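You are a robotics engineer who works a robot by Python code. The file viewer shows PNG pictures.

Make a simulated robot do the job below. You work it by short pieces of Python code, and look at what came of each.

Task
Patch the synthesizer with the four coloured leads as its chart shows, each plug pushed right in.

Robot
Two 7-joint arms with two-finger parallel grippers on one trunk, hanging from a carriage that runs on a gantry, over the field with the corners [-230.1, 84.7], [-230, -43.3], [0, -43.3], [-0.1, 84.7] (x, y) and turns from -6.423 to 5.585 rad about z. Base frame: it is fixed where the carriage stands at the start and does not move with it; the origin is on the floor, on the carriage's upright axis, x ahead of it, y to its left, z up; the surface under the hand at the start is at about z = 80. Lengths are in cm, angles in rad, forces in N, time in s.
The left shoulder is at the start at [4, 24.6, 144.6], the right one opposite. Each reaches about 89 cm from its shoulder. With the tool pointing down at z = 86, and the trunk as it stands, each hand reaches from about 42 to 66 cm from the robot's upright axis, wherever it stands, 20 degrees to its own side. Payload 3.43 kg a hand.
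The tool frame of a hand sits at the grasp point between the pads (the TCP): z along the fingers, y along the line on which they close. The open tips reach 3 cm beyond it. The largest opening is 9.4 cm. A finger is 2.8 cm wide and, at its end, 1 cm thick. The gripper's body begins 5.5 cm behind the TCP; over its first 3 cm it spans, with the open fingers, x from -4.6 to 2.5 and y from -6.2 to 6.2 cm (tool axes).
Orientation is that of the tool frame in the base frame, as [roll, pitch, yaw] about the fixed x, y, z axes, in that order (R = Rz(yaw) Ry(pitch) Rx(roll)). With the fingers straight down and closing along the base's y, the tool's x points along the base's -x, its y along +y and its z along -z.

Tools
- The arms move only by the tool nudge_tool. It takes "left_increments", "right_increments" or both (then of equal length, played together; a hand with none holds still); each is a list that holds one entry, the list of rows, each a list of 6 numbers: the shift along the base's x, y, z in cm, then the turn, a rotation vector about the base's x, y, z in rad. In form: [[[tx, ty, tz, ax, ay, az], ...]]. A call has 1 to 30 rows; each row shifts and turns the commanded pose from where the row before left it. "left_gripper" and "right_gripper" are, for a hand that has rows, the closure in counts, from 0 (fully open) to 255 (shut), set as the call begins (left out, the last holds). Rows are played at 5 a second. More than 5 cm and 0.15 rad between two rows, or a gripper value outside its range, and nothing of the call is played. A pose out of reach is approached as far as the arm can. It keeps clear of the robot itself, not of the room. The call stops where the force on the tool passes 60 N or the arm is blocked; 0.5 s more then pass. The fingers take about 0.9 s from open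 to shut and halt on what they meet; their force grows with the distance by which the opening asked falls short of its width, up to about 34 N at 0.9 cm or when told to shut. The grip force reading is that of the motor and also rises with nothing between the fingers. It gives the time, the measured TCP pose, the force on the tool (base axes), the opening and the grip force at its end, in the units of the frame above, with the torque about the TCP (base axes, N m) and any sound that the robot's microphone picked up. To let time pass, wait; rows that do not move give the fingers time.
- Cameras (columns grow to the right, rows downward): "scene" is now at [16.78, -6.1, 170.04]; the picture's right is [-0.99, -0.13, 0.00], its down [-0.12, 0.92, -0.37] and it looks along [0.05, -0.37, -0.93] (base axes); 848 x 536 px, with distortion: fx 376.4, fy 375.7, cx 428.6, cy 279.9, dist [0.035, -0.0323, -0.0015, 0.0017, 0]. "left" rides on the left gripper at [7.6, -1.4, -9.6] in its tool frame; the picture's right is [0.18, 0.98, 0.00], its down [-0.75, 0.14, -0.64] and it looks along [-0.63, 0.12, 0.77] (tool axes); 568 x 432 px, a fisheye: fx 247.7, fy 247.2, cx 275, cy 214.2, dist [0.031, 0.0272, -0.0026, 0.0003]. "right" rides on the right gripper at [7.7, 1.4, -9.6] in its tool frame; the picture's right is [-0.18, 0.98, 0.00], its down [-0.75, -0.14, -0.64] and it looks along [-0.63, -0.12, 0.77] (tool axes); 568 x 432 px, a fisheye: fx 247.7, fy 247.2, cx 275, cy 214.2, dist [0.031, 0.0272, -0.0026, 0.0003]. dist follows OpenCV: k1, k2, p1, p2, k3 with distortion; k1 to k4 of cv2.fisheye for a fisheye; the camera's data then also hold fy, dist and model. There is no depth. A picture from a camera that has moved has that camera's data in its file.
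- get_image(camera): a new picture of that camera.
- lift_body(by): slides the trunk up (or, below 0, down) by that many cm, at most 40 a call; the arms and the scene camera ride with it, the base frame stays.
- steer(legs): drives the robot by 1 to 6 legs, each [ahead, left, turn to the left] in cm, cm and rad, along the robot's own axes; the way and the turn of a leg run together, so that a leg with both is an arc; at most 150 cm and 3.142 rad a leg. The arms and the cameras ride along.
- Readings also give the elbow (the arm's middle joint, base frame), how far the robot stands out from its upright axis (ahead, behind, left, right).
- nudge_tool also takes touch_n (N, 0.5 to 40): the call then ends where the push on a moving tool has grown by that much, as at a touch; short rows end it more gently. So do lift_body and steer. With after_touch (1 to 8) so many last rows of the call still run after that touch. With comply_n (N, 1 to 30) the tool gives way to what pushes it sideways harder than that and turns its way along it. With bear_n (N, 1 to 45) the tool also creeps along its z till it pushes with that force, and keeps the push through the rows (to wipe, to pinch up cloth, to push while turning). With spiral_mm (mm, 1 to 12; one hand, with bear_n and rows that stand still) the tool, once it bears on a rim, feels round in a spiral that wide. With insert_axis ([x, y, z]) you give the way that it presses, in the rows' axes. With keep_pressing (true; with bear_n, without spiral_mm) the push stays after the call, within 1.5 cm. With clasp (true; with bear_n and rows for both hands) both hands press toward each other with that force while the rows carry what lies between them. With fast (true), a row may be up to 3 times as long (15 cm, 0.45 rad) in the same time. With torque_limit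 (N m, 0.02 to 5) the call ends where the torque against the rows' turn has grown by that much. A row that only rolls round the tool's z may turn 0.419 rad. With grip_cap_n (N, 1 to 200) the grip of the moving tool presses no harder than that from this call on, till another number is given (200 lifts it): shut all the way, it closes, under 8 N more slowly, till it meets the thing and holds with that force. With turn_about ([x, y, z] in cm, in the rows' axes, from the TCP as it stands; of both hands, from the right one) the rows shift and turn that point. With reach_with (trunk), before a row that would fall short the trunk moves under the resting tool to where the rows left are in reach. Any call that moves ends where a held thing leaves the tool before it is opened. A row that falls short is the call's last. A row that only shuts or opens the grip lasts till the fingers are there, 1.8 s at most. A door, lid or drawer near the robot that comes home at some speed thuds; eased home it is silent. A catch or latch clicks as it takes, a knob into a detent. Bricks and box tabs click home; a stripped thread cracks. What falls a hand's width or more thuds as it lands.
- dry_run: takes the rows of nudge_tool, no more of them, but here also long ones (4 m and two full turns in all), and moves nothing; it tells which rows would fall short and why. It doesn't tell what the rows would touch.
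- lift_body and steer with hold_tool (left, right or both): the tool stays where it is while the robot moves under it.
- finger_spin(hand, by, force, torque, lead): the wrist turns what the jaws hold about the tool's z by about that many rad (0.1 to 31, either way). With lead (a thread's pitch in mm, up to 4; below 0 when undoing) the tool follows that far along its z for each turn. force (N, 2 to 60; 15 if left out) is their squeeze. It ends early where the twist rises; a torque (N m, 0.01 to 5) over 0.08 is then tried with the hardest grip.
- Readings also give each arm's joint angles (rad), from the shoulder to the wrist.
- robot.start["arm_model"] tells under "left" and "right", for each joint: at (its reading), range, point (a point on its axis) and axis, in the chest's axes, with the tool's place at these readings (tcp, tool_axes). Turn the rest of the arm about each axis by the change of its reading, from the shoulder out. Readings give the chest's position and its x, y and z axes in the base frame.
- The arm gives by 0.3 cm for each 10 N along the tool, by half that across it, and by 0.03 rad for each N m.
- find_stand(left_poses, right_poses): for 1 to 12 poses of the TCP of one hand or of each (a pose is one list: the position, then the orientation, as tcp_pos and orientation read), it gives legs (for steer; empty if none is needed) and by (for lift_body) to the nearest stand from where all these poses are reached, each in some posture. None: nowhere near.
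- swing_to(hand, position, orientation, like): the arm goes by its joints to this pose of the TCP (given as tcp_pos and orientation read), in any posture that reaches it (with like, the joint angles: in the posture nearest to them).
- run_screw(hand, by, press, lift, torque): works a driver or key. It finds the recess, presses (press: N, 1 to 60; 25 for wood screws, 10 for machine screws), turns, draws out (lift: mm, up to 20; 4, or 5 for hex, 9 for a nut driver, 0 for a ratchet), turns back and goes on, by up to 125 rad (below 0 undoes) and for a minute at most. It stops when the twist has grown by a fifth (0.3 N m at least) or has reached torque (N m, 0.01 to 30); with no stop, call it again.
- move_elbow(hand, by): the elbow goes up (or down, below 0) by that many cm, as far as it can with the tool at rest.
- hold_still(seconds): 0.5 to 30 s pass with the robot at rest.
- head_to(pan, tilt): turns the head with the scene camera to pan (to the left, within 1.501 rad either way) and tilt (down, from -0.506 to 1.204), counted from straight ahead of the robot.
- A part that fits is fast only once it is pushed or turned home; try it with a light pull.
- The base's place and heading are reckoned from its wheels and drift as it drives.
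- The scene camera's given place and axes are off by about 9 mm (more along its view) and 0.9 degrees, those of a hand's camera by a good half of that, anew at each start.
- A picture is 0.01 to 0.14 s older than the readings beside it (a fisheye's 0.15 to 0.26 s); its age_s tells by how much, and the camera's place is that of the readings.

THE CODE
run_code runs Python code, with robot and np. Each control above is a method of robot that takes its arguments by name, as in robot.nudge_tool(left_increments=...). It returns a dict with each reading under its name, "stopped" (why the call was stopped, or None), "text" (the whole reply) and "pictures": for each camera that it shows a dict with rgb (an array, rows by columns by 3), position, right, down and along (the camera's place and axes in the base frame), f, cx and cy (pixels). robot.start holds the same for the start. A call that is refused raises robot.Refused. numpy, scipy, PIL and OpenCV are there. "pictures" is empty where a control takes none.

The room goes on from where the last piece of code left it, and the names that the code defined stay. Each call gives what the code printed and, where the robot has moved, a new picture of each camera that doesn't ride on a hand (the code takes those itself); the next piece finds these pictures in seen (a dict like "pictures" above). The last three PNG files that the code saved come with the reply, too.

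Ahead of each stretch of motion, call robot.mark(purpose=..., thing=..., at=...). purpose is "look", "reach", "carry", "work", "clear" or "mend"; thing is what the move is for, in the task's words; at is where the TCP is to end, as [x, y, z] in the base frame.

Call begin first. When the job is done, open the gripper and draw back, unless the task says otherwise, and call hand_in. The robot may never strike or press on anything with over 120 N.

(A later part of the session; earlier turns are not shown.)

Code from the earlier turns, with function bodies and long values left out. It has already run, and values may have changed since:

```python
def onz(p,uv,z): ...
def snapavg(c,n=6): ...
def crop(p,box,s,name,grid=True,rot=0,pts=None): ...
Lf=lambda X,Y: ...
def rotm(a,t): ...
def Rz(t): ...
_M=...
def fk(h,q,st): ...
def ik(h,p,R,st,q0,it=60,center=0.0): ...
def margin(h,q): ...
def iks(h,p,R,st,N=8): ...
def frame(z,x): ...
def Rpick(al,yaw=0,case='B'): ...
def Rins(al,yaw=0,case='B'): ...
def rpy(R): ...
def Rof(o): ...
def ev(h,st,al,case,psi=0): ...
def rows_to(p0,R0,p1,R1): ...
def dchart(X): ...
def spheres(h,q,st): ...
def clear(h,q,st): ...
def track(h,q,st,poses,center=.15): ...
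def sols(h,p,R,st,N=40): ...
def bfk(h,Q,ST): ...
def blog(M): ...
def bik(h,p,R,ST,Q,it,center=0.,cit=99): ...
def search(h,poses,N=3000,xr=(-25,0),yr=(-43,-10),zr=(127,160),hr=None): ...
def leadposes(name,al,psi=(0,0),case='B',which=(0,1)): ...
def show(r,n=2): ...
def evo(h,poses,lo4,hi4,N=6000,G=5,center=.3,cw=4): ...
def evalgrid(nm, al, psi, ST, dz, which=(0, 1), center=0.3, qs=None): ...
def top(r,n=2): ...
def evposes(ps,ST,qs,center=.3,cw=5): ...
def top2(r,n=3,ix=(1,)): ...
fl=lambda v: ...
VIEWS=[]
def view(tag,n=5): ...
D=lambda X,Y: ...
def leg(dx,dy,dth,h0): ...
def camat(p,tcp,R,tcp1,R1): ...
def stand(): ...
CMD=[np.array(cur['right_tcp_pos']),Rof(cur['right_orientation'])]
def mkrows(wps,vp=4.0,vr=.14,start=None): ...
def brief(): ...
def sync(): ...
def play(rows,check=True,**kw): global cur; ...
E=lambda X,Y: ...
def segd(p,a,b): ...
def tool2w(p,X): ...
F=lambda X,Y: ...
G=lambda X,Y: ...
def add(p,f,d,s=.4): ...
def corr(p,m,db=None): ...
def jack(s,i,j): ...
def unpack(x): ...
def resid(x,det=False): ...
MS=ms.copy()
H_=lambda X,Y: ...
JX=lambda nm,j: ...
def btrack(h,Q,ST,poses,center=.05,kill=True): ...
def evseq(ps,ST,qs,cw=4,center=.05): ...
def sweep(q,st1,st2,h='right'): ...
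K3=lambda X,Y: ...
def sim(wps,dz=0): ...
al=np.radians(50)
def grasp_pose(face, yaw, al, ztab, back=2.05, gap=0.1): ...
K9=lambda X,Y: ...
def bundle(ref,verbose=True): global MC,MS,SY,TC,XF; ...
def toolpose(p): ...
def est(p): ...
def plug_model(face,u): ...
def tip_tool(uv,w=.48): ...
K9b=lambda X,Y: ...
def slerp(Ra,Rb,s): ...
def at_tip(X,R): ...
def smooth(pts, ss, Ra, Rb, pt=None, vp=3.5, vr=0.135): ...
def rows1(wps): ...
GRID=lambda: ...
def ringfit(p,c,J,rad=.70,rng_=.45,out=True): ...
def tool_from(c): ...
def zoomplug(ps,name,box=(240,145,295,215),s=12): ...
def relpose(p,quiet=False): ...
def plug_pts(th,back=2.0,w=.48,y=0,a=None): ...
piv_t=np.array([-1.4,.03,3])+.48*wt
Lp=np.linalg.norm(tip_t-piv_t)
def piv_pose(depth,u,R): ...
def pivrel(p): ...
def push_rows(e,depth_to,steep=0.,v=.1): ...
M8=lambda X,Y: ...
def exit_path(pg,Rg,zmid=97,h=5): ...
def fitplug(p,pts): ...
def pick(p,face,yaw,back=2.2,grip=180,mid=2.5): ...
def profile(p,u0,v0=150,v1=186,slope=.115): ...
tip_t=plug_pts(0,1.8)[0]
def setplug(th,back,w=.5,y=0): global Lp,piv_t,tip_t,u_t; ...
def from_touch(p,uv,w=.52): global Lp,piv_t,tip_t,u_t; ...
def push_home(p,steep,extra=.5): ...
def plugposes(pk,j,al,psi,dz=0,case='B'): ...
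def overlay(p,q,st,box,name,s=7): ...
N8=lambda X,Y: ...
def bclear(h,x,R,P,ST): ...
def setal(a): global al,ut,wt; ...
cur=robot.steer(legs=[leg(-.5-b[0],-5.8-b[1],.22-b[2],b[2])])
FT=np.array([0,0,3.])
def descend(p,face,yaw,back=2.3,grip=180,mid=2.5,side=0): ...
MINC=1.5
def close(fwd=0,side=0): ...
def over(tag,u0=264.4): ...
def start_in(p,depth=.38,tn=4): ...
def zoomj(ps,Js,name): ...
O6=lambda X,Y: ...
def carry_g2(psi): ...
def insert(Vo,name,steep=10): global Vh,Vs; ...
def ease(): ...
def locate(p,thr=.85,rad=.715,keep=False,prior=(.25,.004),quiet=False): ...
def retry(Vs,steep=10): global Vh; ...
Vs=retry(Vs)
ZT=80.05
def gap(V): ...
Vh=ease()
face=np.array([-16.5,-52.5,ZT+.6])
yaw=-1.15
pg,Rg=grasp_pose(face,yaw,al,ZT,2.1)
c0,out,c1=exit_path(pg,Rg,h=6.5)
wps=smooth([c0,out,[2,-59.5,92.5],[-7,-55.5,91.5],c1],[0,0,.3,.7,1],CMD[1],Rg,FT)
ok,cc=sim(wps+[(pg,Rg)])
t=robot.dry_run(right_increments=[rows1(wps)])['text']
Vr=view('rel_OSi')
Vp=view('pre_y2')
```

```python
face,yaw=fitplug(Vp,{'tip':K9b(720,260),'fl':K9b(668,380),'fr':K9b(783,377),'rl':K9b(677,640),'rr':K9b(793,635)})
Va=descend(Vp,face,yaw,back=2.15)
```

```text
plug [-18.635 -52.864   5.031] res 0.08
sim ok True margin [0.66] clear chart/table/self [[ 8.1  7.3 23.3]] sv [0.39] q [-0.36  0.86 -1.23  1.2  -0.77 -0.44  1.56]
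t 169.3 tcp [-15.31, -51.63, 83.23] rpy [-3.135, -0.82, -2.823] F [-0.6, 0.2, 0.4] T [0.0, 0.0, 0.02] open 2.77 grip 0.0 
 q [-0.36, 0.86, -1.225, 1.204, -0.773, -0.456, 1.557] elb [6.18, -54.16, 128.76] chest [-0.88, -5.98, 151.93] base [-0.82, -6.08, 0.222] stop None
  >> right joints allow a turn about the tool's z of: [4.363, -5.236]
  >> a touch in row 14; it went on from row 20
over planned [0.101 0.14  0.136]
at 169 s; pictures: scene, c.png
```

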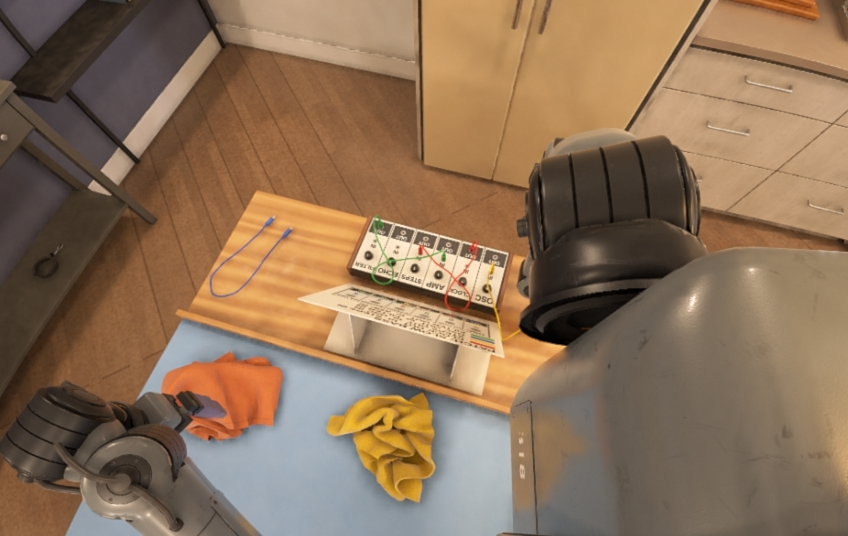

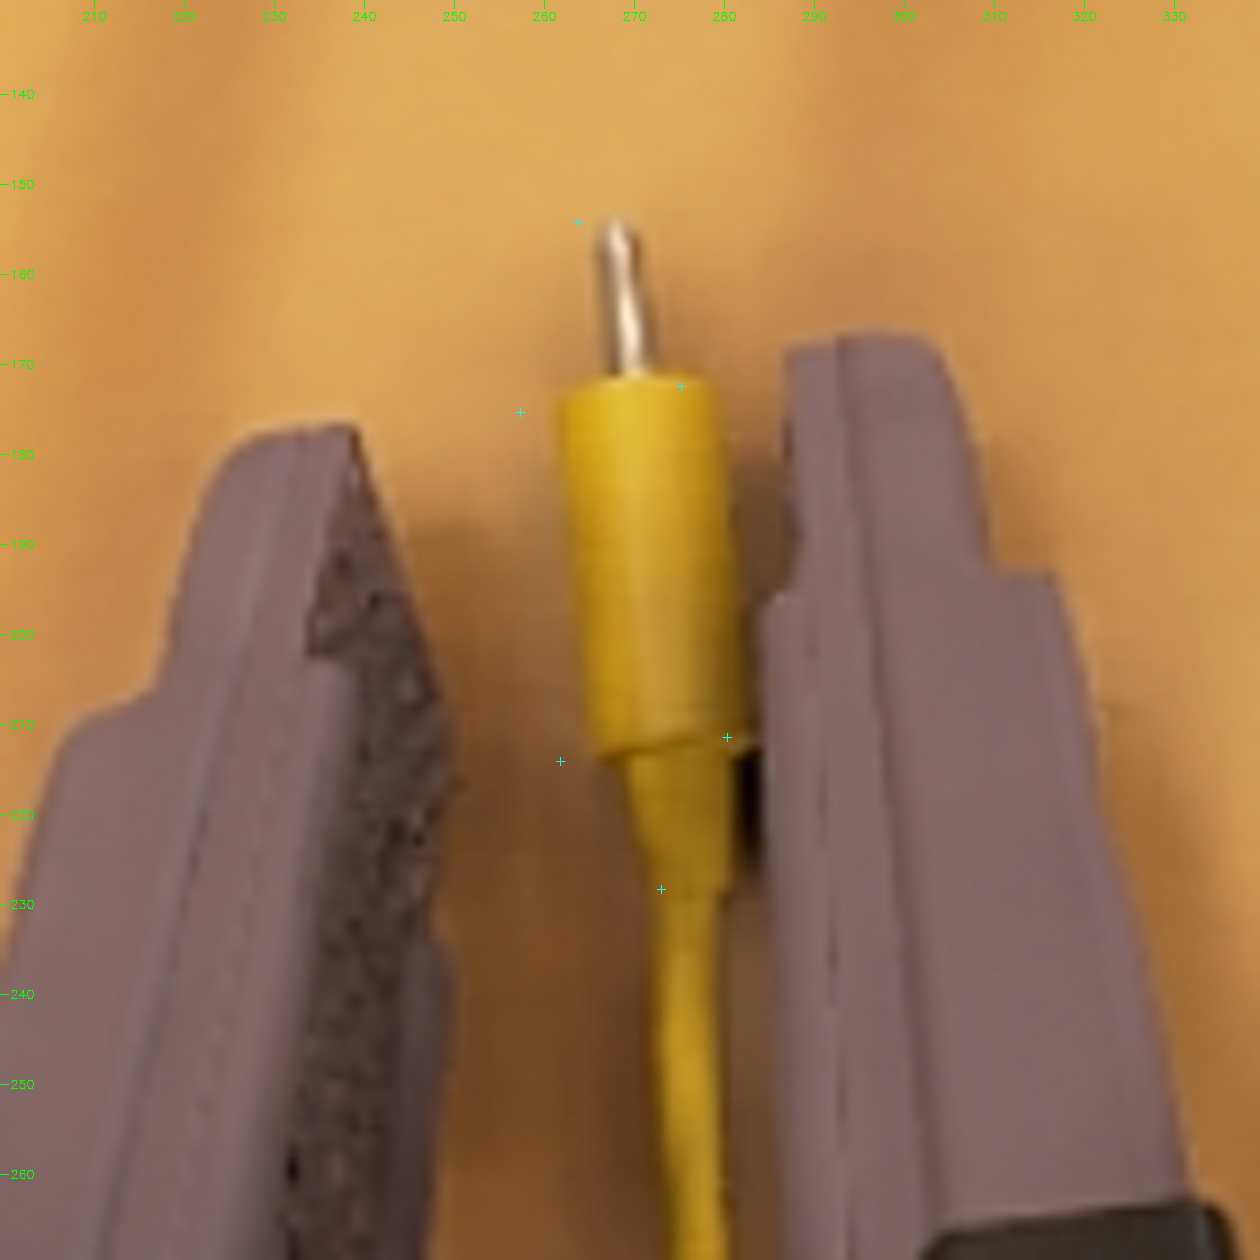

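```python
Vg=close(fwd=.1,side=.27);profile(Vg,264.2)
zoomplug([VIEWS[31],VIEWS[41],Vg],'c.png',box=(245,135,285,225),s=11)
setplug(0,2.0,.62,.02)
```

```text
t 170.1 tcp [-15.41, -51.29, 83.07] rpy [-3.135, -0.82, -2.823] F [0.8, 0.6, 0.7] T [0.02, -0.01, 0.01] open 2.77 grip 0.2 
 q [-0.361, 0.857, -1.225, 1.208, -0.773, -0.461, 1.56] elb [6.27, -53.87, 128.92] chest [-0.87, -5.98, 151.93] base [-0.82, -6.08, 0.222] stop None
  >> right joints allow a turn about the tool's z of: [4.189, -5.236]
t 170.8 tcp [-15.4, -51.29, 83.07] rpy [-3.135, -0.82, -2.823] F [-0.3, -0.5, 0.2] T [0.0, 0.01, -0.03] open 1.08 grip 33.6 
 q [-0.361, 0.857, -1.225, 1.208, -0.771, -0.461, 1.56] elb [6.27, -53.87, 128.92] chest [-0.87, -5.97, 151.93] base [-0.82, -6.08, 0.222] stop None
  >> right joints allow a turn about the tool's z of: [4.189, -5.236]
v [150, 151, 152, 153, 154, 155, 156, 157, 158, 159, 160, 161, 162, 163, 164, 165, 166, 167, 168, 169, 170, 171, 172, 173, 174, 175, 176, 177, 178, 179, 180, 181, 182, 183, 184, 185]
   [222, 221, 221, 219, 218, 215, 212, 214, 237, 209, 201, 205, 213, 219, 226, 227, 215, 204, 195, 189, 185, 183, 185, 190, 203, 209, 209, 210, 209, 206, 206, 203, 200, 194, 189, 187]
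   [171, 170, 170, 167, 166, 164, 164, 172, 200, 173, 166, 171, 181, 191, 201, 202, 189, 175, 165, 158, 154, 153, 155, 159, 167, 167, 164, 163, 162, 158, 159, 156, 153, 148, 142, 142]
   [93, 93, 93, 92, 92, 93, 98, 116, 153, 130, 123, 131, 145, 158, 170, 169, 154, 138, 127, 121, 117, 117, 118, 114, 103, 78, 56, 48, 48, 46, 49, 49, 49, 48, 45, 47]
model tip px [264.381 156.349] edge [265.229 173.671]
at 171 s; pictures: scene, c.png
```

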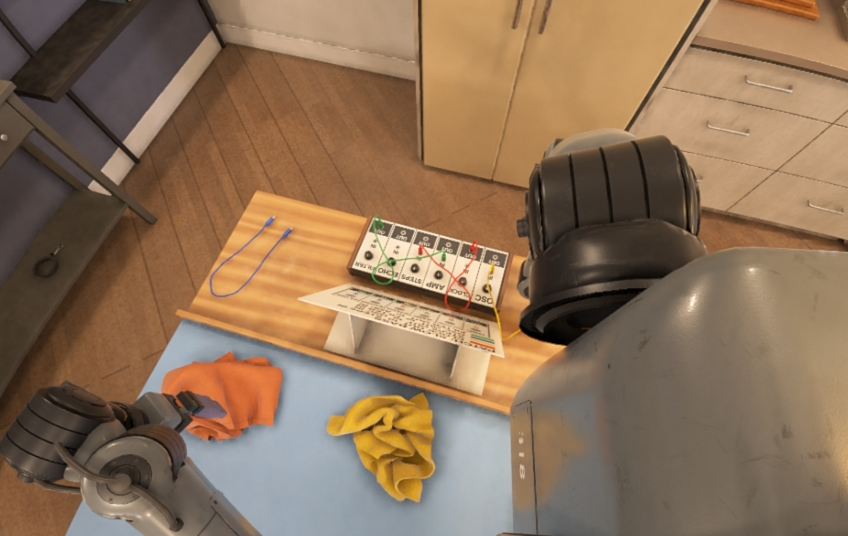

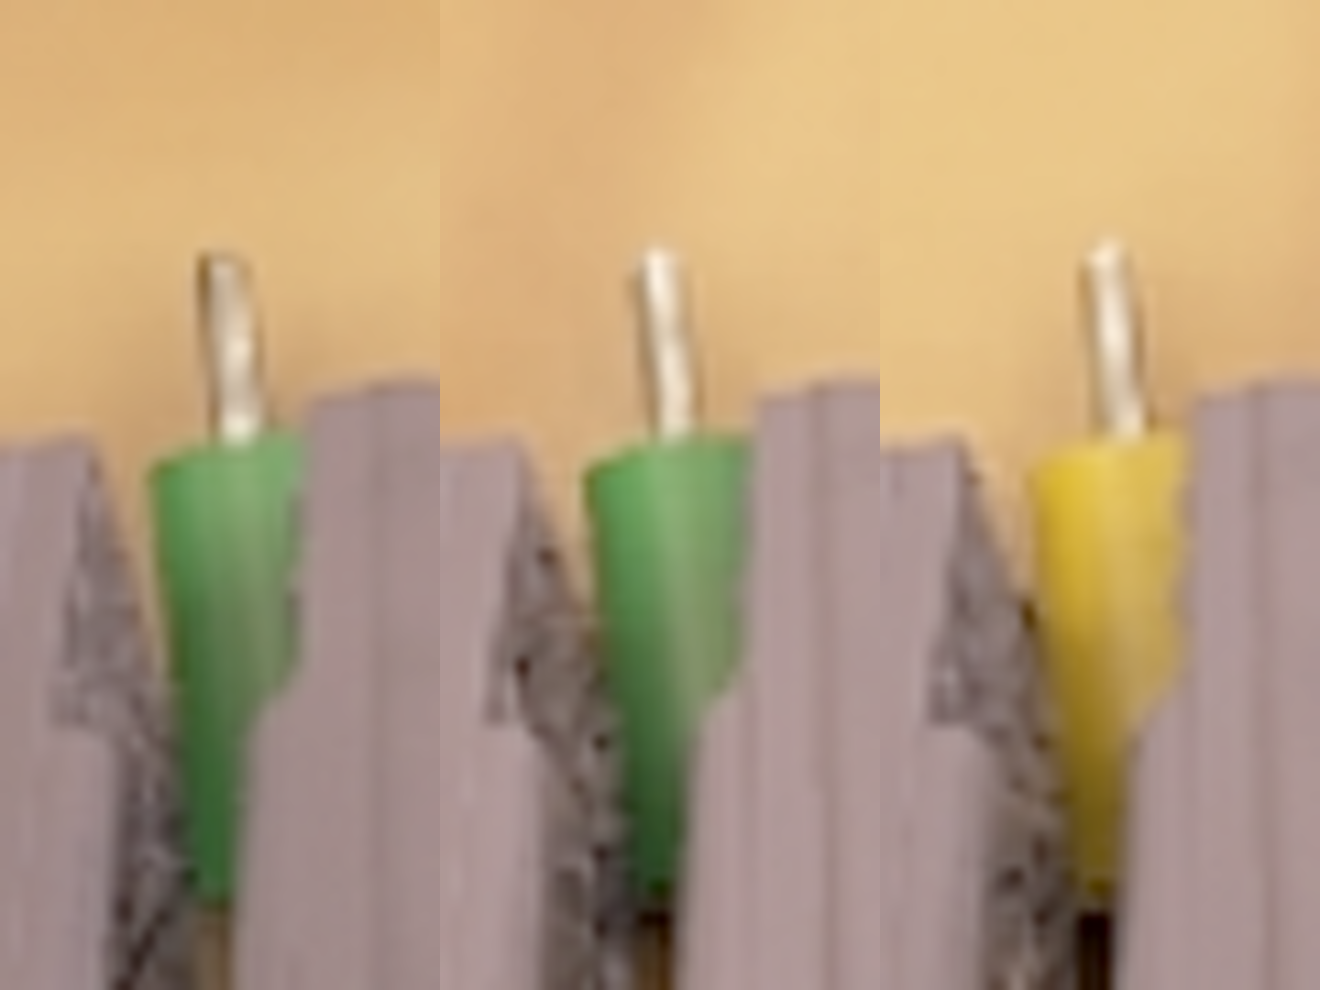

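```python
setplug(.7,1.945,.66,.03)
Jt=JX('STEPS',1);Ri=Rins(al+np.radians(1),-.55);t0_=CMD[0]+CMD[1]@tip_t
wps=smooth([t0_,t0_+[.5,0,4],[-6,-52,94],[11,-51,97.5],[25,-53,97],Jt+[-.6,1,7],Jt+[0,0,3.5],Jt+[0,0,1.3]],[0,0.04,.45,.85,1,1,1,1],CMD[1],Ri,vp=3.0)+[(at_tip(Jt+[0,0,.8],Ri),Ri)]
print(len(rows1(wps)));print(np.array([p+R@tip_t for p,R in wps]).round(1).tolist())
ok,cc=sim(wps+[(at_tip(Jt-[0,0,1.6],Ri),Ri)]);assert ok and cc.min()>3
robot.mark(purpose='carry',thing='second yellow plug to STEPS OUT',at=fl(wps[-1][0]))
play(rows1(wps)+[[0]*6])
Vo=over('over_STo')
```

```text
model tip px [264.407 156.686] edge [265.323 174.313]
24
[[-19.5, -52.9, 84.0], [-18.7, -52.9, 86.3], [-17.0, -52.7, 88.3], [-14.4, -52.6, 90.2], [-11.4, -52.4, 91.8], [-8.4, -52.2, 93.1], [-5.6, -52.0, 94.1], [-2.9, -51.8, 95.0], [-0.0, -51.6, 95.8], [2.9, -51.3, 96.5], [5.9, -51.2, 97.1], [8.8, -51.0, 97.4], [11.8, -51.0, 97.5], [14.8, -51.2, 97.5], [17.9, -51.5, 97.4], [20.9, -52.0, 97.3], [23.7, -52.6, 97.1], [26.1, -53.5, 96.8], [28.5, -55.4, 95.9], [30.6, -57.6, 94.5], [31.9, -59.2, 92.7], [32.5, -60.2, 90.0], [32.5, -60.2, 87.0], [32.5, -60.2, 86.5]]
sim ok True margin [0.48] clear chart/table/self [[10.2  9.1 21.9]] sv [0.19] q [-0.11  1.07 -1.15  0.68  0.29  0.97  0.84]
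t 175.9 tcp [31.36, -62.12, 90.89] rpy [3.139, 0.731, -2.118] F [-0.5, -0.2, 0.1] T [-0.01, -0.01, -0.01] open 1.08 grip 33.9 
 q [-0.182, 1.178, -1.091, 0.845, 0.264, 0.908, 0.827] elb [13.5, -58.69, 136.45] chest [-0.86, -5.98, 151.94] base [-0.82, -6.09, 0.222] stop None
  >> right joints allow a turn about the tool's z of: [3.316, -4.538]
rings [('AMo', 0.99), ('STo', 0.99), ('ECo', 0.97), ('FIi', 0.88)] rms 0.1 shift [0.242 0.045 0.371]
tip-jack [0.196 0.153 1.102] axis [-0.011 -0.016 -1.   ]
v [150, 151, 152, 153, 154, 155, 156, 157, 158, 159, 160, 161, 162, 163, 164, 165, 166, 167, 168, 169, 170, 171, 172, 173, 174, 175, 176, 177, 178, 179, 180, 181, 182, 183, 184, 185]
   [239, 189, 103, 85, 90, 97, 92, 91, 73, 85, 83, 87, 90, 94, 95, 97, 99, 99, 100, 99, 98, 96, 94, 94, 85, 76, 73, 76, 76, 74, 73, 72, 69, 67, 66, 63]
   [224, 174, 88, 71, 78, 84, 79, 78, 59, 71, 69, 72, 76, 78, 79, 80, 82, 82, 82, 82, 81, 80, 77, 76, 64, 53, 50, 53, 52, 51, 50, 49, 47, 46, 44, 43]
   [196, 146, 65, 52, 60, 66, 61, 60, 41, 52, 52, 54, 57, 59, 60, 60, 61, 61, 62, 62, 61, 60, 57, 53, 36, 17, 7, 7, 7, 6, 5, 5, 4, 4, 4, 4]
at 176 s; pictures: scene, a.png, c.png
```

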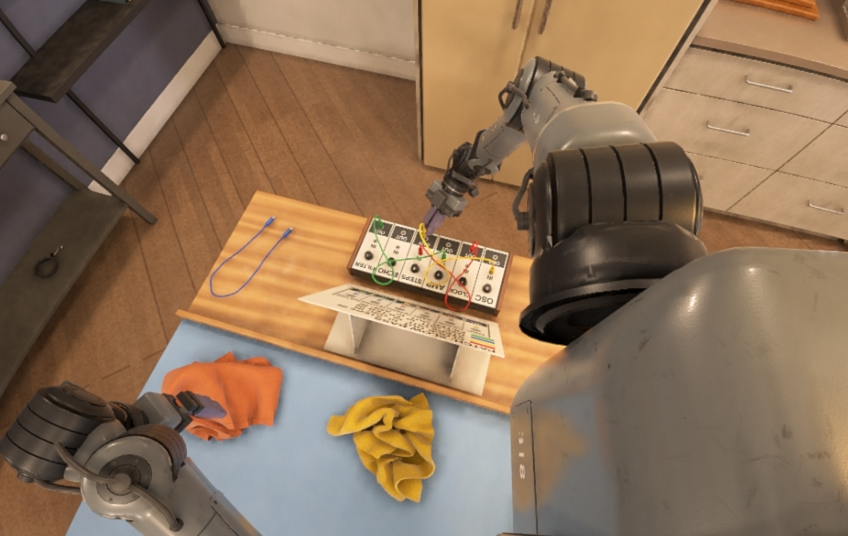

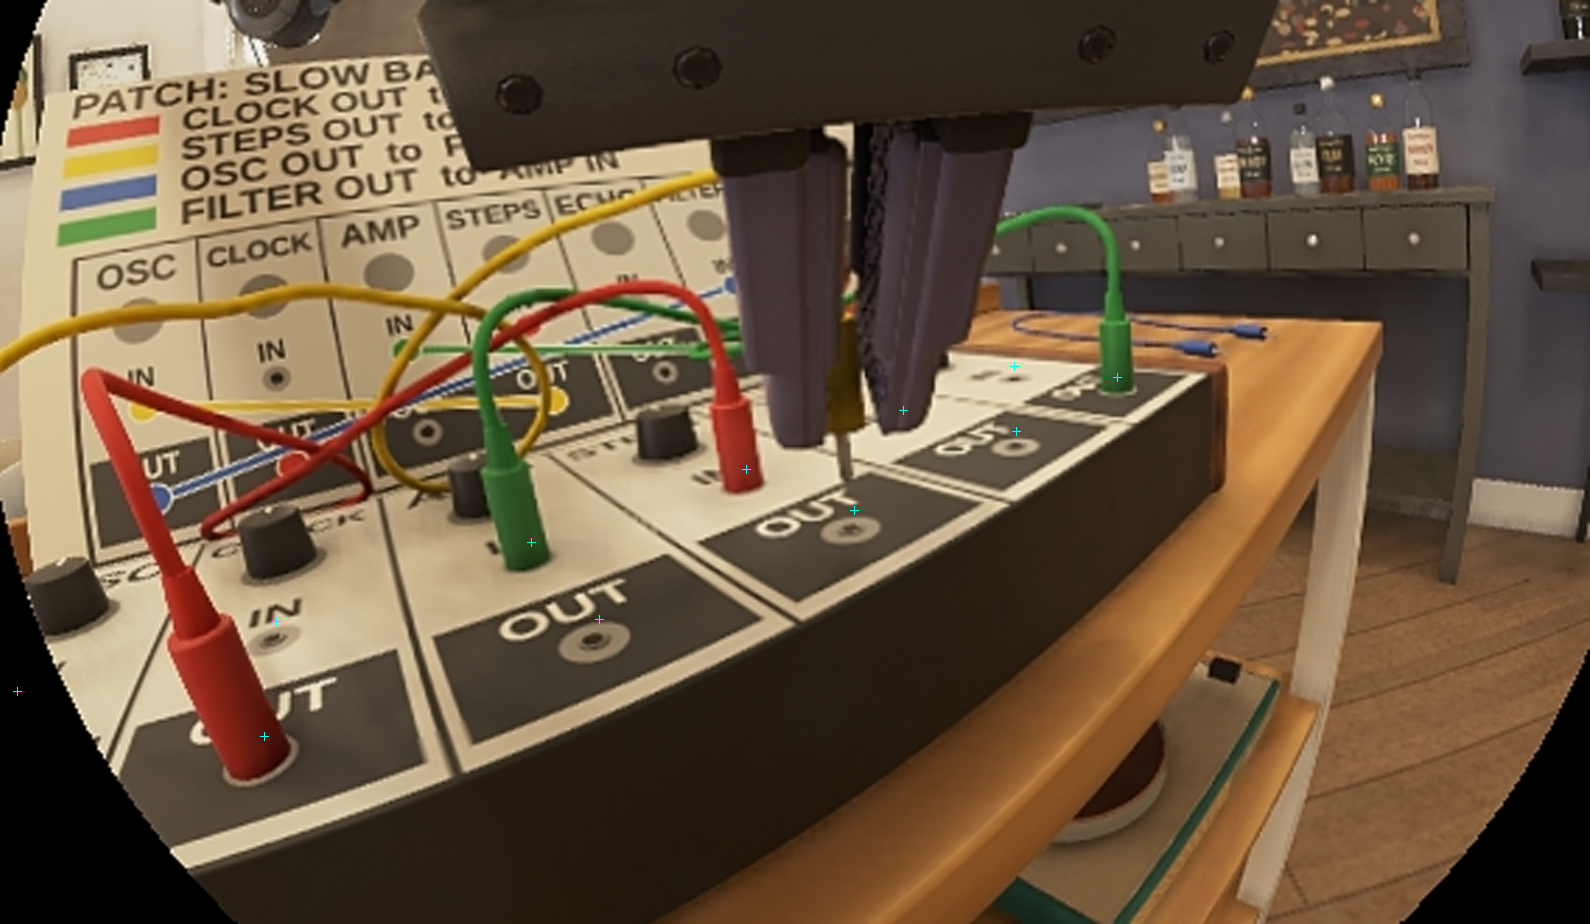

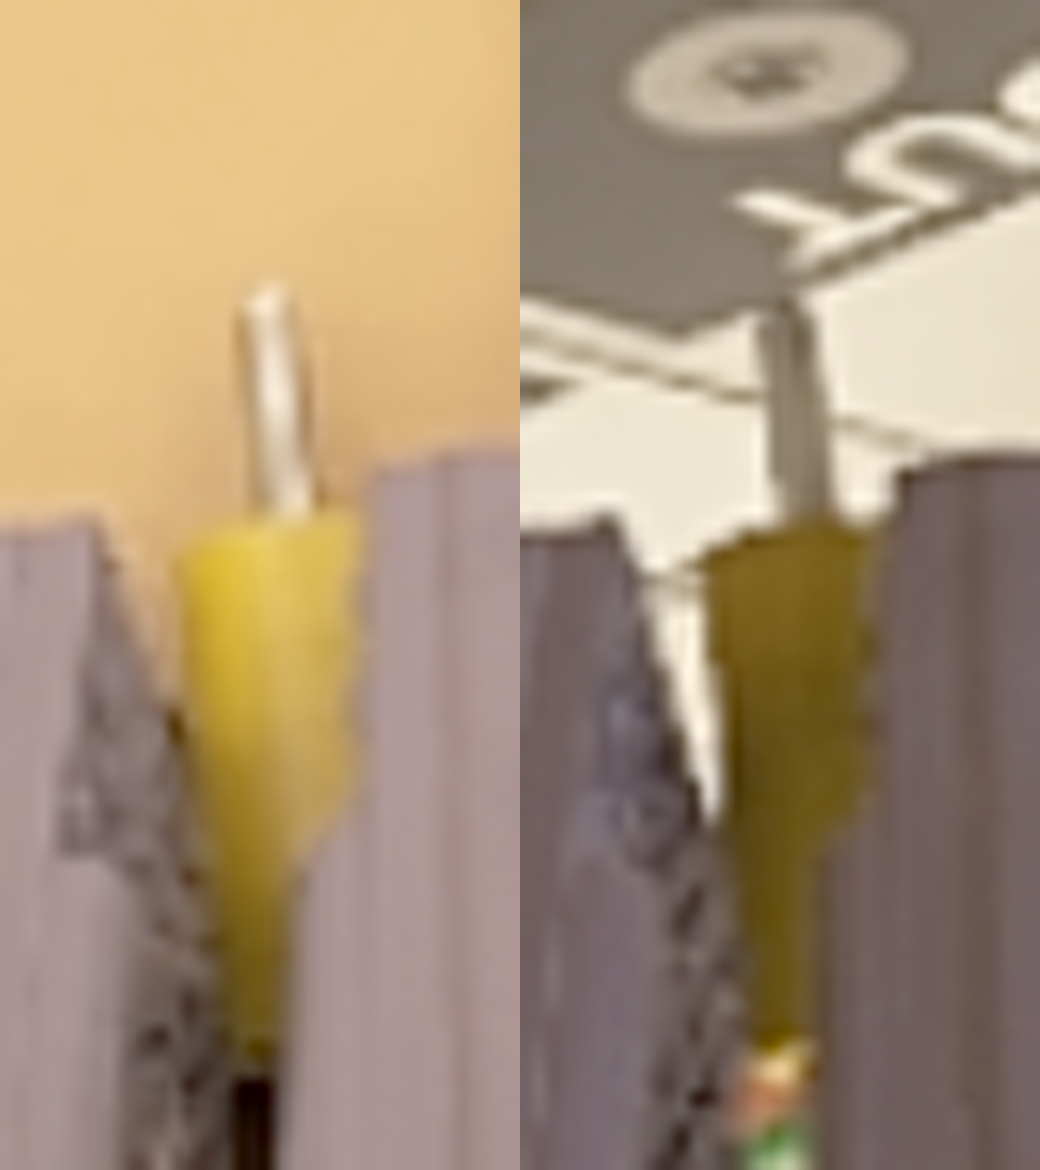

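```python
setplug(.3,1.94,.66,.03)
def push_rows(e,depth_to,steep=0.,v=.11):
    pv=CMD[0]+CMD[1]@piv_t;tgt=pv-e*[.7,.7,1]+[0,0,depth_to];n=int(np.ceil(np.linalg.norm(tgt-pv)/v));w=[]
    for s in np.linspace(0,1,n+1)[1:]:
        R=CMD[1]@rotm([0,1,0],steep*np.interp(s,[0,.4,.55,1],[0,1.05,1,1]));w.append((pv+(tgt-pv)*s-R@piv_t,R))
    return w
def push_home(p,steep,extra=.5):
    e,R=pivrel(p)
    w=push_rows(e,Lp-1.4-extra,np.radians(steep));Rf=w[-1][1]
    print('finger corner over the face',((Rf@(np.array([1.4,0,3])-piv_t))[2]+Lp-1.4).round(2))
    play(rows1(w)+[[0]*6]*2,touch_n=24);heard='snap' in cur['text']
    V=view('home');e,R=pivrel(V);gap(V);return V,heard
def ease():
    fz=cur.get('right_mean force',cur['right_wrist_force'])[2];up=(max(fz,0)+3.5)/33
    play([[0,0,up/3,0,0,0]]*3+[[0]*6]*2,check=False);print('mean',cur.get('right_mean force'))
    V=view('pull');gap(V);profile(V,264.4,168,182);return V
def insert(Vo,name,steep=10):
    global Vs,Vh
    robot.mark(purpose='work',thing=name,at=fl(at_tip(Jt-[0,0,1.4],CMD[1])))
    Vs,d=start_in(Vo,.6,8)
    if d[2]<-.3:
        Vh,heard=push_home(Vs,steep,.48)
        if heard: Vh=ease()
        crop(Vh,(210,130,330,230),7,'b.png',rot=2,grid=False)
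insert(Vo,'second yellow plug into STEPS OUT',steep=9)
```

```text
model tip px [264.478 156.868] edge [265.362 174.381]
tip-jack [0.219 0.179 1.097] axis [-0.013 -0.02  -1.   ]
t 176.8 tcp [31.06, -62.33, 90.34] rpy [3.139, 0.729, -2.12] F [-0.3, 0.8, -0.7] T [0.01, 0.01, 0.03] open 1.08 grip 33.6 
 q [-0.162, 1.141, -1.098, 0.784, 0.251, 0.935, 0.813] elb [13.61, -58.49, 135.09] chest [-0.87, -5.97, 151.93] base [-0.82, -6.08, 0.222] stop None
  >> right joints allow a turn about the tool's z of: [3.316, -4.538]
tip-jack [ 0.093 -0.108  0.205]
t 179.0 tcp [31.12, -62.19, 89.5] rpy [3.14, 0.732, -2.119] F [-0.2, 0.5, 3.0] T [0.08, -0.02, 0.01] open 1.08 grip 34.2 
 q [-0.147, 1.112, -1.103, 0.744, 0.241, 0.951, 0.801] elb [13.57, -58.03, 134.65] chest [-0.87, -5.99, 151.93] base [-0.82, -6.08, 0.222] stop None
  >> right joints allow a turn about the tool's z of: [3.142, -4.363]
rings [('AMo', 0.99), ('ECo', 0.92)] rms 0.06 shift [0.194 0.029 0.152]
tip-jack now [ 0.043  0.044 -0.566]
rings [('AMo', 0.99), ('ECo', 0.92)] rms 0.06 shift [0.203 0.032 0.151]
pivot-jack [0.094 0.1   2.773]
finger corner over the face 0.3
t 182.0 tcp [31.22, -62.04, 89.06] rpy [3.138, 0.595, -2.115] F [-1.9, 4.0, 20.5] T [0.56, -0.17, 0.07] open 1.07 grip 34.2 
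 q [-0.091, 1.203, -1.196, 0.908, 0.143, 0.756, 0.763] elb [14.79, -58.88, 136.97] chest [-0.85, -6.01, 151.95] base [-0.82, -6.08, 0.222] stop None
  >> right joints allow a turn about the tool's z of: [3.665, -4.887]
  >> heard: snap
rings [('AMo', 0.99), ('ECo', 0.95)] rms 0.05 shift [0.172 0.025 0.078]
pivot-jack [ 0.072 -0.009  1.895]
rings [('AMo', 0.99), ('ECo', 0.95)] rms 0.05 shift [0.189 0.031 0.069]
pitch 34.1 rear 0.7 -0.1 1.78 front -1.62 0.21 edge v if flush [267.1 174.9]
t 183.1 tcp [31.2, -61.99, 89.1] rpy [-3.14, 0.578, -2.116] F [0.8, 1.7, -0.3] T [0.07, -0.15, -0.04] open 1.07 grip 33.8 
 q [-0.094, 1.22, -1.197, 0.939, 0.138, 0.723, 0.764] elb [15.2, -59.76, 137.48] chest [-0.85, -5.95, 151.92] base [-0.82, -6.08, 0.222] stop None
  >> right joints allow a turn about the tool's z of: [3.665, -4.712]
mean [2.06, 2.14, -0.3]
rings [('AMo', 0.99), ('ECo', 0.96)] rms 0.05 shift [ 0.297  0.011 -0.04 ]
pitch 33.1 rear 0.7 -0.07 1.77 front -1.64 0.24 edge v if flush [266.7 175. ]
v [168, 169, 170, 171, 172, 173, 174, 175, 176, 177, 178, 179, 180, 181]
   [32, 31, 29, 29, 28, 27, 43, 49, 42, 35, 38, 39, 41, 42]
   [26, 25, 23, 23, 22, 21, 36, 41, 32, 24, 26, 26, 28, 29]
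   [19, 19, 17, 17, 16, 13, 27, 29, 16, 3, 5, 3, 4, 5]
at 183 s; pictures: scene, a.png, b.png
```

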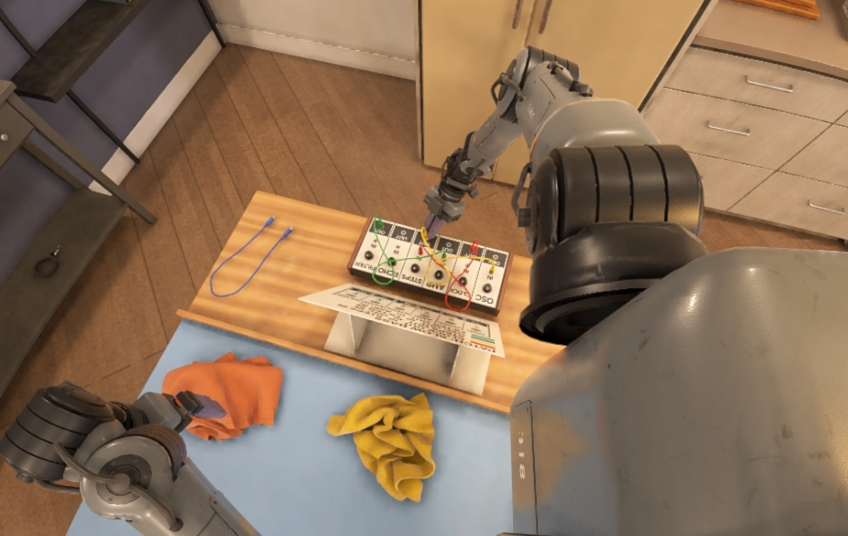

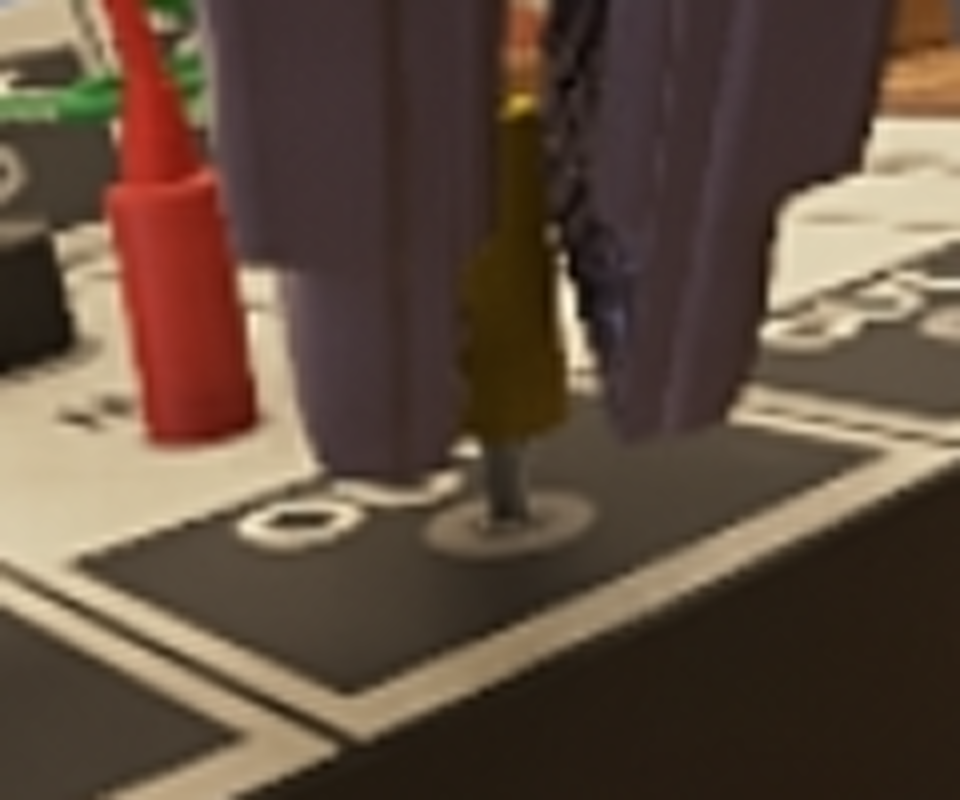

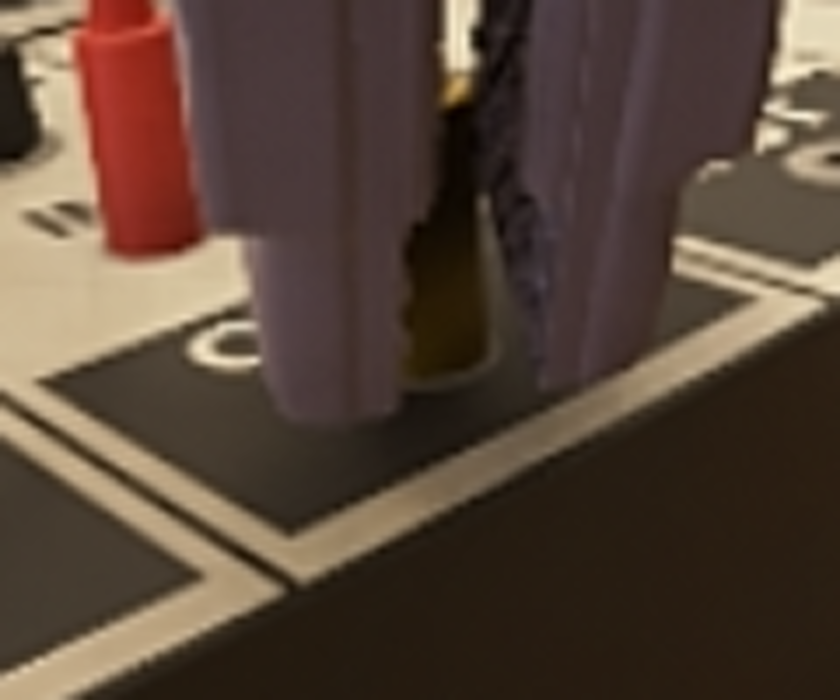

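```python
S=snapavg('scene',5);crop(S,(190,190,320,310),9,'a.png')
crop(Vo,(100,190,220,230),12,'b.png')
```

```text
at 183 s; pictures: a.png, b.png
```

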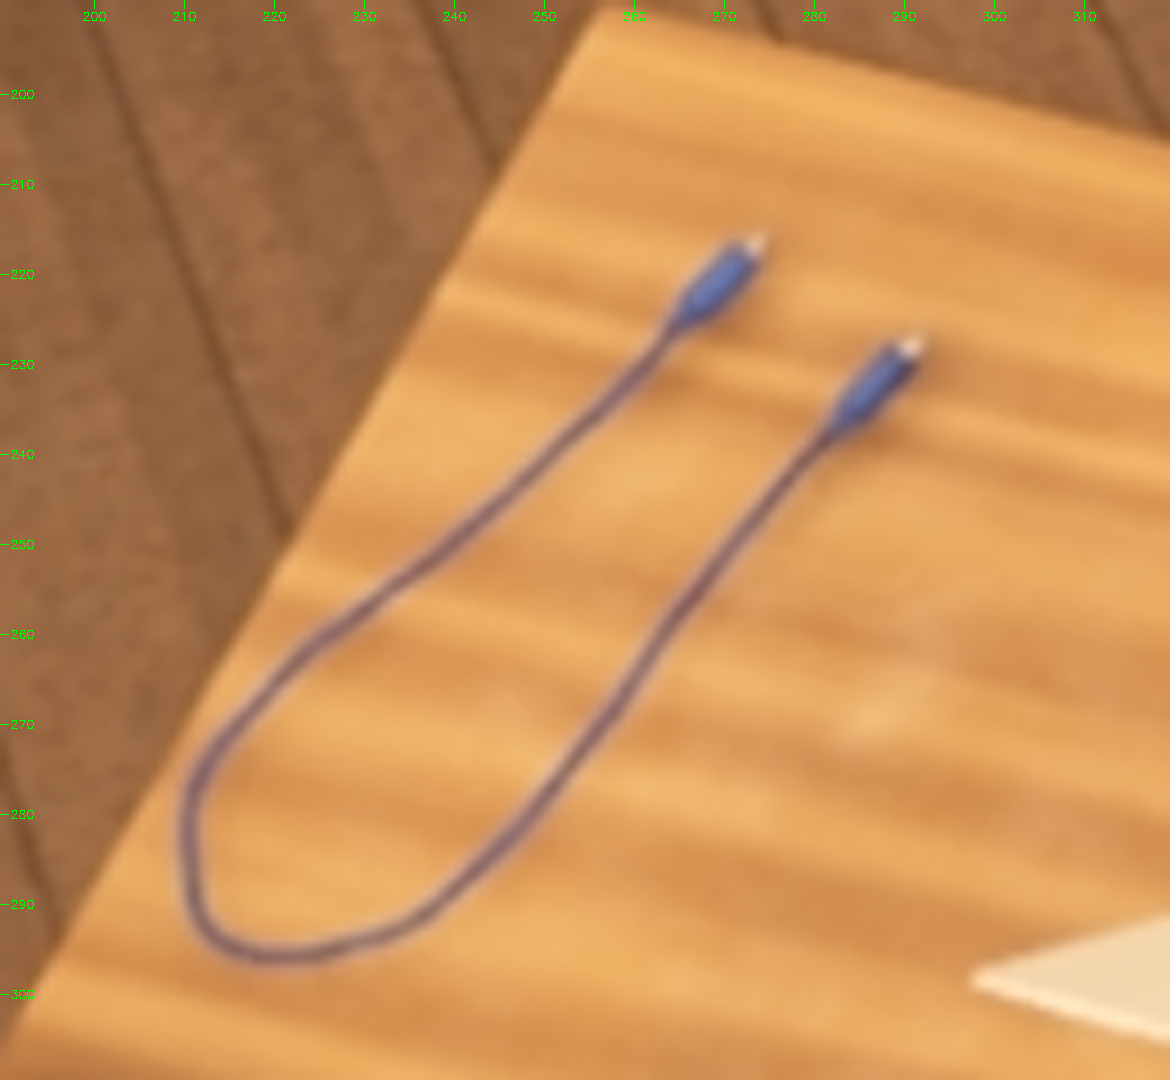

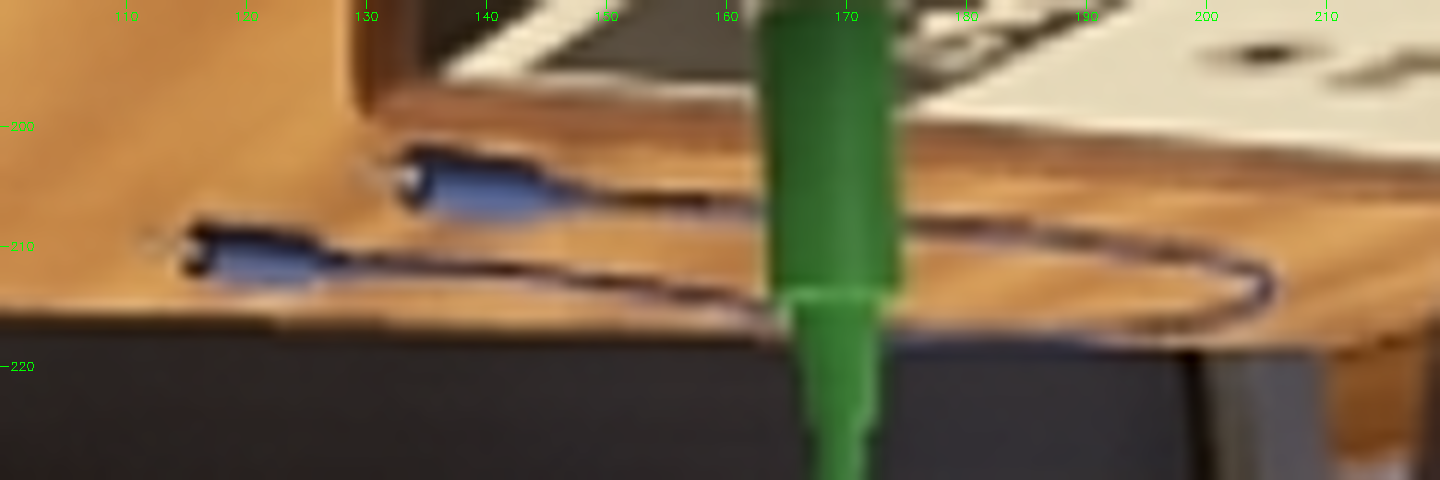

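```python
cS=corr(S,MS)
K=lambda x,y:(190+(x+.5)/9-.5,190+(y+.5)/9-.5)
for nm,pts in {'near':[(925,333),(905,352),(832,432)],'far':[(766,231),(748,250),(674,329)]}.items():
    W=np.array([onz(cS,K(*p),ZT+.6) for p in pts]);d=W[0]-W[2];print(nm,W.round(2).tolist(),'yaw',np.arctan2(d[0],-d[1]))
print('table corner',onz(cS,K(597,5),ZT),onz(cS,K(0,1045),ZT),onz(cS,K(1165,140),ZT))
cab=[(832,432),(760,515),(680,615),(610,715),(520,835),(430,915),(350,948),(270,960),(205,925),(187,840),(205,770),(290,665),(440,555),(560,450),(640,370),(674,329)]
W=np.array([onz(cS,K(*p),ZT+.2) for p in cab]);print('cable',np.linalg.norm(np.diff(W,axis=0),axis=1).sum(),W[:,:2].round(1).tolist())
q=np.array(cur['right_joint angles']);x,R,P,_=fk('right',q,stand());print(np.array(P).round(1),x,stand());print(_M['right']['rg'])
print(cur['text'])
```

```text
near [[72.5, -55.58, 80.65], [72.82, -54.72, 80.65], [73.82, -51.25, 80.65]] yaw -0.2957775931974253
far [[79.26, -57.75, 80.65], [79.51, -56.89, 80.65], [80.49, -53.38, 80.65]] yaw -0.27399142398316223
table corner [ 89.319 -64.905  80.05 ] [ 88.985 -24.881  80.05 ] [ 68.225 -65.272  80.05 ]
cable 52.67507669400499 [[74.1, -51.4], [75.0, -47.9], [75.8, -43.9], [76.3, -40.0], [77.1, -35.5], [78.5, -32.3], [80.3, -30.6], [82.4, -29.6], [84.9, -30.1], [86.9, -32.5], [87.5, -34.8], [86.8, -38.8], [84.1, -43.7], [82.2, -48.3], [81.1, -51.8], [80.8, -53.6]]
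[[  6.9 -22.  151.9]
 [  8.5 -29.1 151.9]
 [ 10.3 -38.5 148.4]
 [ 15.1 -59.2 137.5]
 [ 22.7 -69.1 111.9]
 [ 25.8 -70.9 105. ]
 [ 27.4 -68.3 100.4]] [ 31.232 -61.995  89.079] [ -0.85   -5.95  151.92    0.222]
[[-1.152  2.967]
 [-0.401  2.566]
 [-2.566  2.566]
 [ 0.035  2.513]
 [-1.466  1.466]
 [-2.007  2.007]
 [-3.002  3.002]]
time_s: 183.1
left_tcp_pos: [50.8, -0.81, 120.15]
left_orientation: [3.139, 0.001, -0.441]
left_wrist_force: [-0.8, 0.1, -0.5]
left_mean force: [-0.17, 0.47, 0.27]
left_wrist_torque: [0.06, 0.03, -0.01]
left_opening: 9.4
left_grasp_force: 0.0
left_joint angles: [0.592, -0.286, -0.597, 1.36, 0.284, -2.018, 2.864]
left_elbow: [19.84, 12.25, 126.99]
right_tcp_pos: [31.2, -61.99, 89.1]
right_orientation: [-3.14, 0.578, -2.116]
right_wrist_force: [0.8, 1.7, -0.3]
right_mean force: [2.06, 2.14, -0.3]
right_wrist_torque: [0.07, -0.15, -0.04]
right_opening: 1.07
right_grasp_force: 33.8
right_joint angles: [-0.094, 1.22, -1.197, 0.939, 0.138, 0.723, 0.764]
right_elbow: [15.2, -59.76, 137.48]
right joints allow a turn about the tool's z of: [3.665, -4.712]
trunk travel left (down, up): [-67.3, 10.8]
robot x, y, heading: [-0.82, -6.08, 0.222]
stands out: [61.1, 9.4, 31.8, 74.6]
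chest position: [-0.85, -5.95, 151.92]
chest axes: [[0.9754, 0.2203, 0.0004], [-0.2203, 0.9754, 0.0002], [-0.0003, -0.0003, 1.0]]
head pan, tilt: [-1.501, 1.15]
stops so far: 2
at 183 s; pictures: none, as the robot has not moved
```

```python
import time
faceN=np.array([72.8,-54.7,ZT+.6]);yawN=-.28;JF=JX('FILTER',0);JO=JX('OSC',1)
def seq1(a,psi,dz=0):
    setal(a);tp=plug_pts(0,1.94,.66,0)[0]
    pg,Rg=grasp_pose(faceN,yawN,al,ZT,2.1);Ri=Rins(al,psi);Rs=Rins(al+.17,psi)
    return [(pg+[0,0,5],Rg),(pg,Rg,0),(pg+[-3,0,6],Rg,0),(JF+[3,0,4]-Ri@tp,Ri,dz),(JF-Ri@tp,Ri,dz),(JF-[0,0,1.4]-Rs@tp,Rs,dz)]
t0=time.time()
for a in(45,):
  for psi in(.9,1.4):
    for z0,z1 in((110,118),(118,130)):
        r=evo('right',seq1(a,psi),[-3,-6.5,z0,.3],[-.3,0,z1,1.7],N=1500,G=3,center=.1)
        print(a,psi,z0,round(time.time()-t0));show(r,5)
```

```text
45 0.9 110 1
     0.53 [ -0.3  -5.7 113.    1. ] 0.21 [ 3.  8. 23.] 0.17 [-0.9  2.  -0.6  1.  -0.9  0.5  1. ] [ 0.4  2.1 -2.3  1.2 -0.   1.6 -0.4]
     0.13 [ -0.3  -2.9 116.5   0.5] 0.1 [ 1.  8. 15.] 0.16 [1.5 0.5 2.2 0.8 0.3 1.  2.1] [2.7 1.3 2.  0.9 1.1 1.7 0.9]
45 0.9 118 1
     0.19 [ -0.3  -1.7 118.    0.6] 0.08 [ 1.  8. 15.] 0.16 [1.5 0.6 2.2 0.7 0.4 1.  2.1] [2.8 1.4 1.9 0.9 1.  1.8 0.8]
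45 1.4 110 2
     0.75 [ -0.3  -3.9 110.    1. ] 0.3 [ 4.  8. 23.] 0.19 [-0.7  1.9 -1.   1.1 -0.8  0.6  1. ] [-0.   2.  -2.2  1.3  0.3  1.4 -0.6]
     0.6 [ -0.3  -6.5 118.    0.8] 0.25 [ 2.  8. 18.] 0.19 [1.6 0.7 2.3 1.1 0.  0.8 1.8] [2.1 1.1 1.8 1.2 1.2 1.2 0.3]
45 1.4 118 2
     0.57 [ -0.3  -6.5 118.    1.1] 0.23 [ 2.  8. 23.] 0.15 [ 0.3  1.6 -1.5  0.7 -1.2  0.2  0.6] [ 0.3  1.9 -2.3  1.3 -0.2  1.3 -0.9]
     0.49 [ -0.3  -6.5 118.8   0.8] 0.2 [ 2.  8. 17.] 0.17 [1.6 0.7 2.3 1.  0.2 0.8 2. ] [2.  1.1 1.9 1.2 1.3 1.2 0.3]
at 183 s; pictures: none, as the robot has not moved
```

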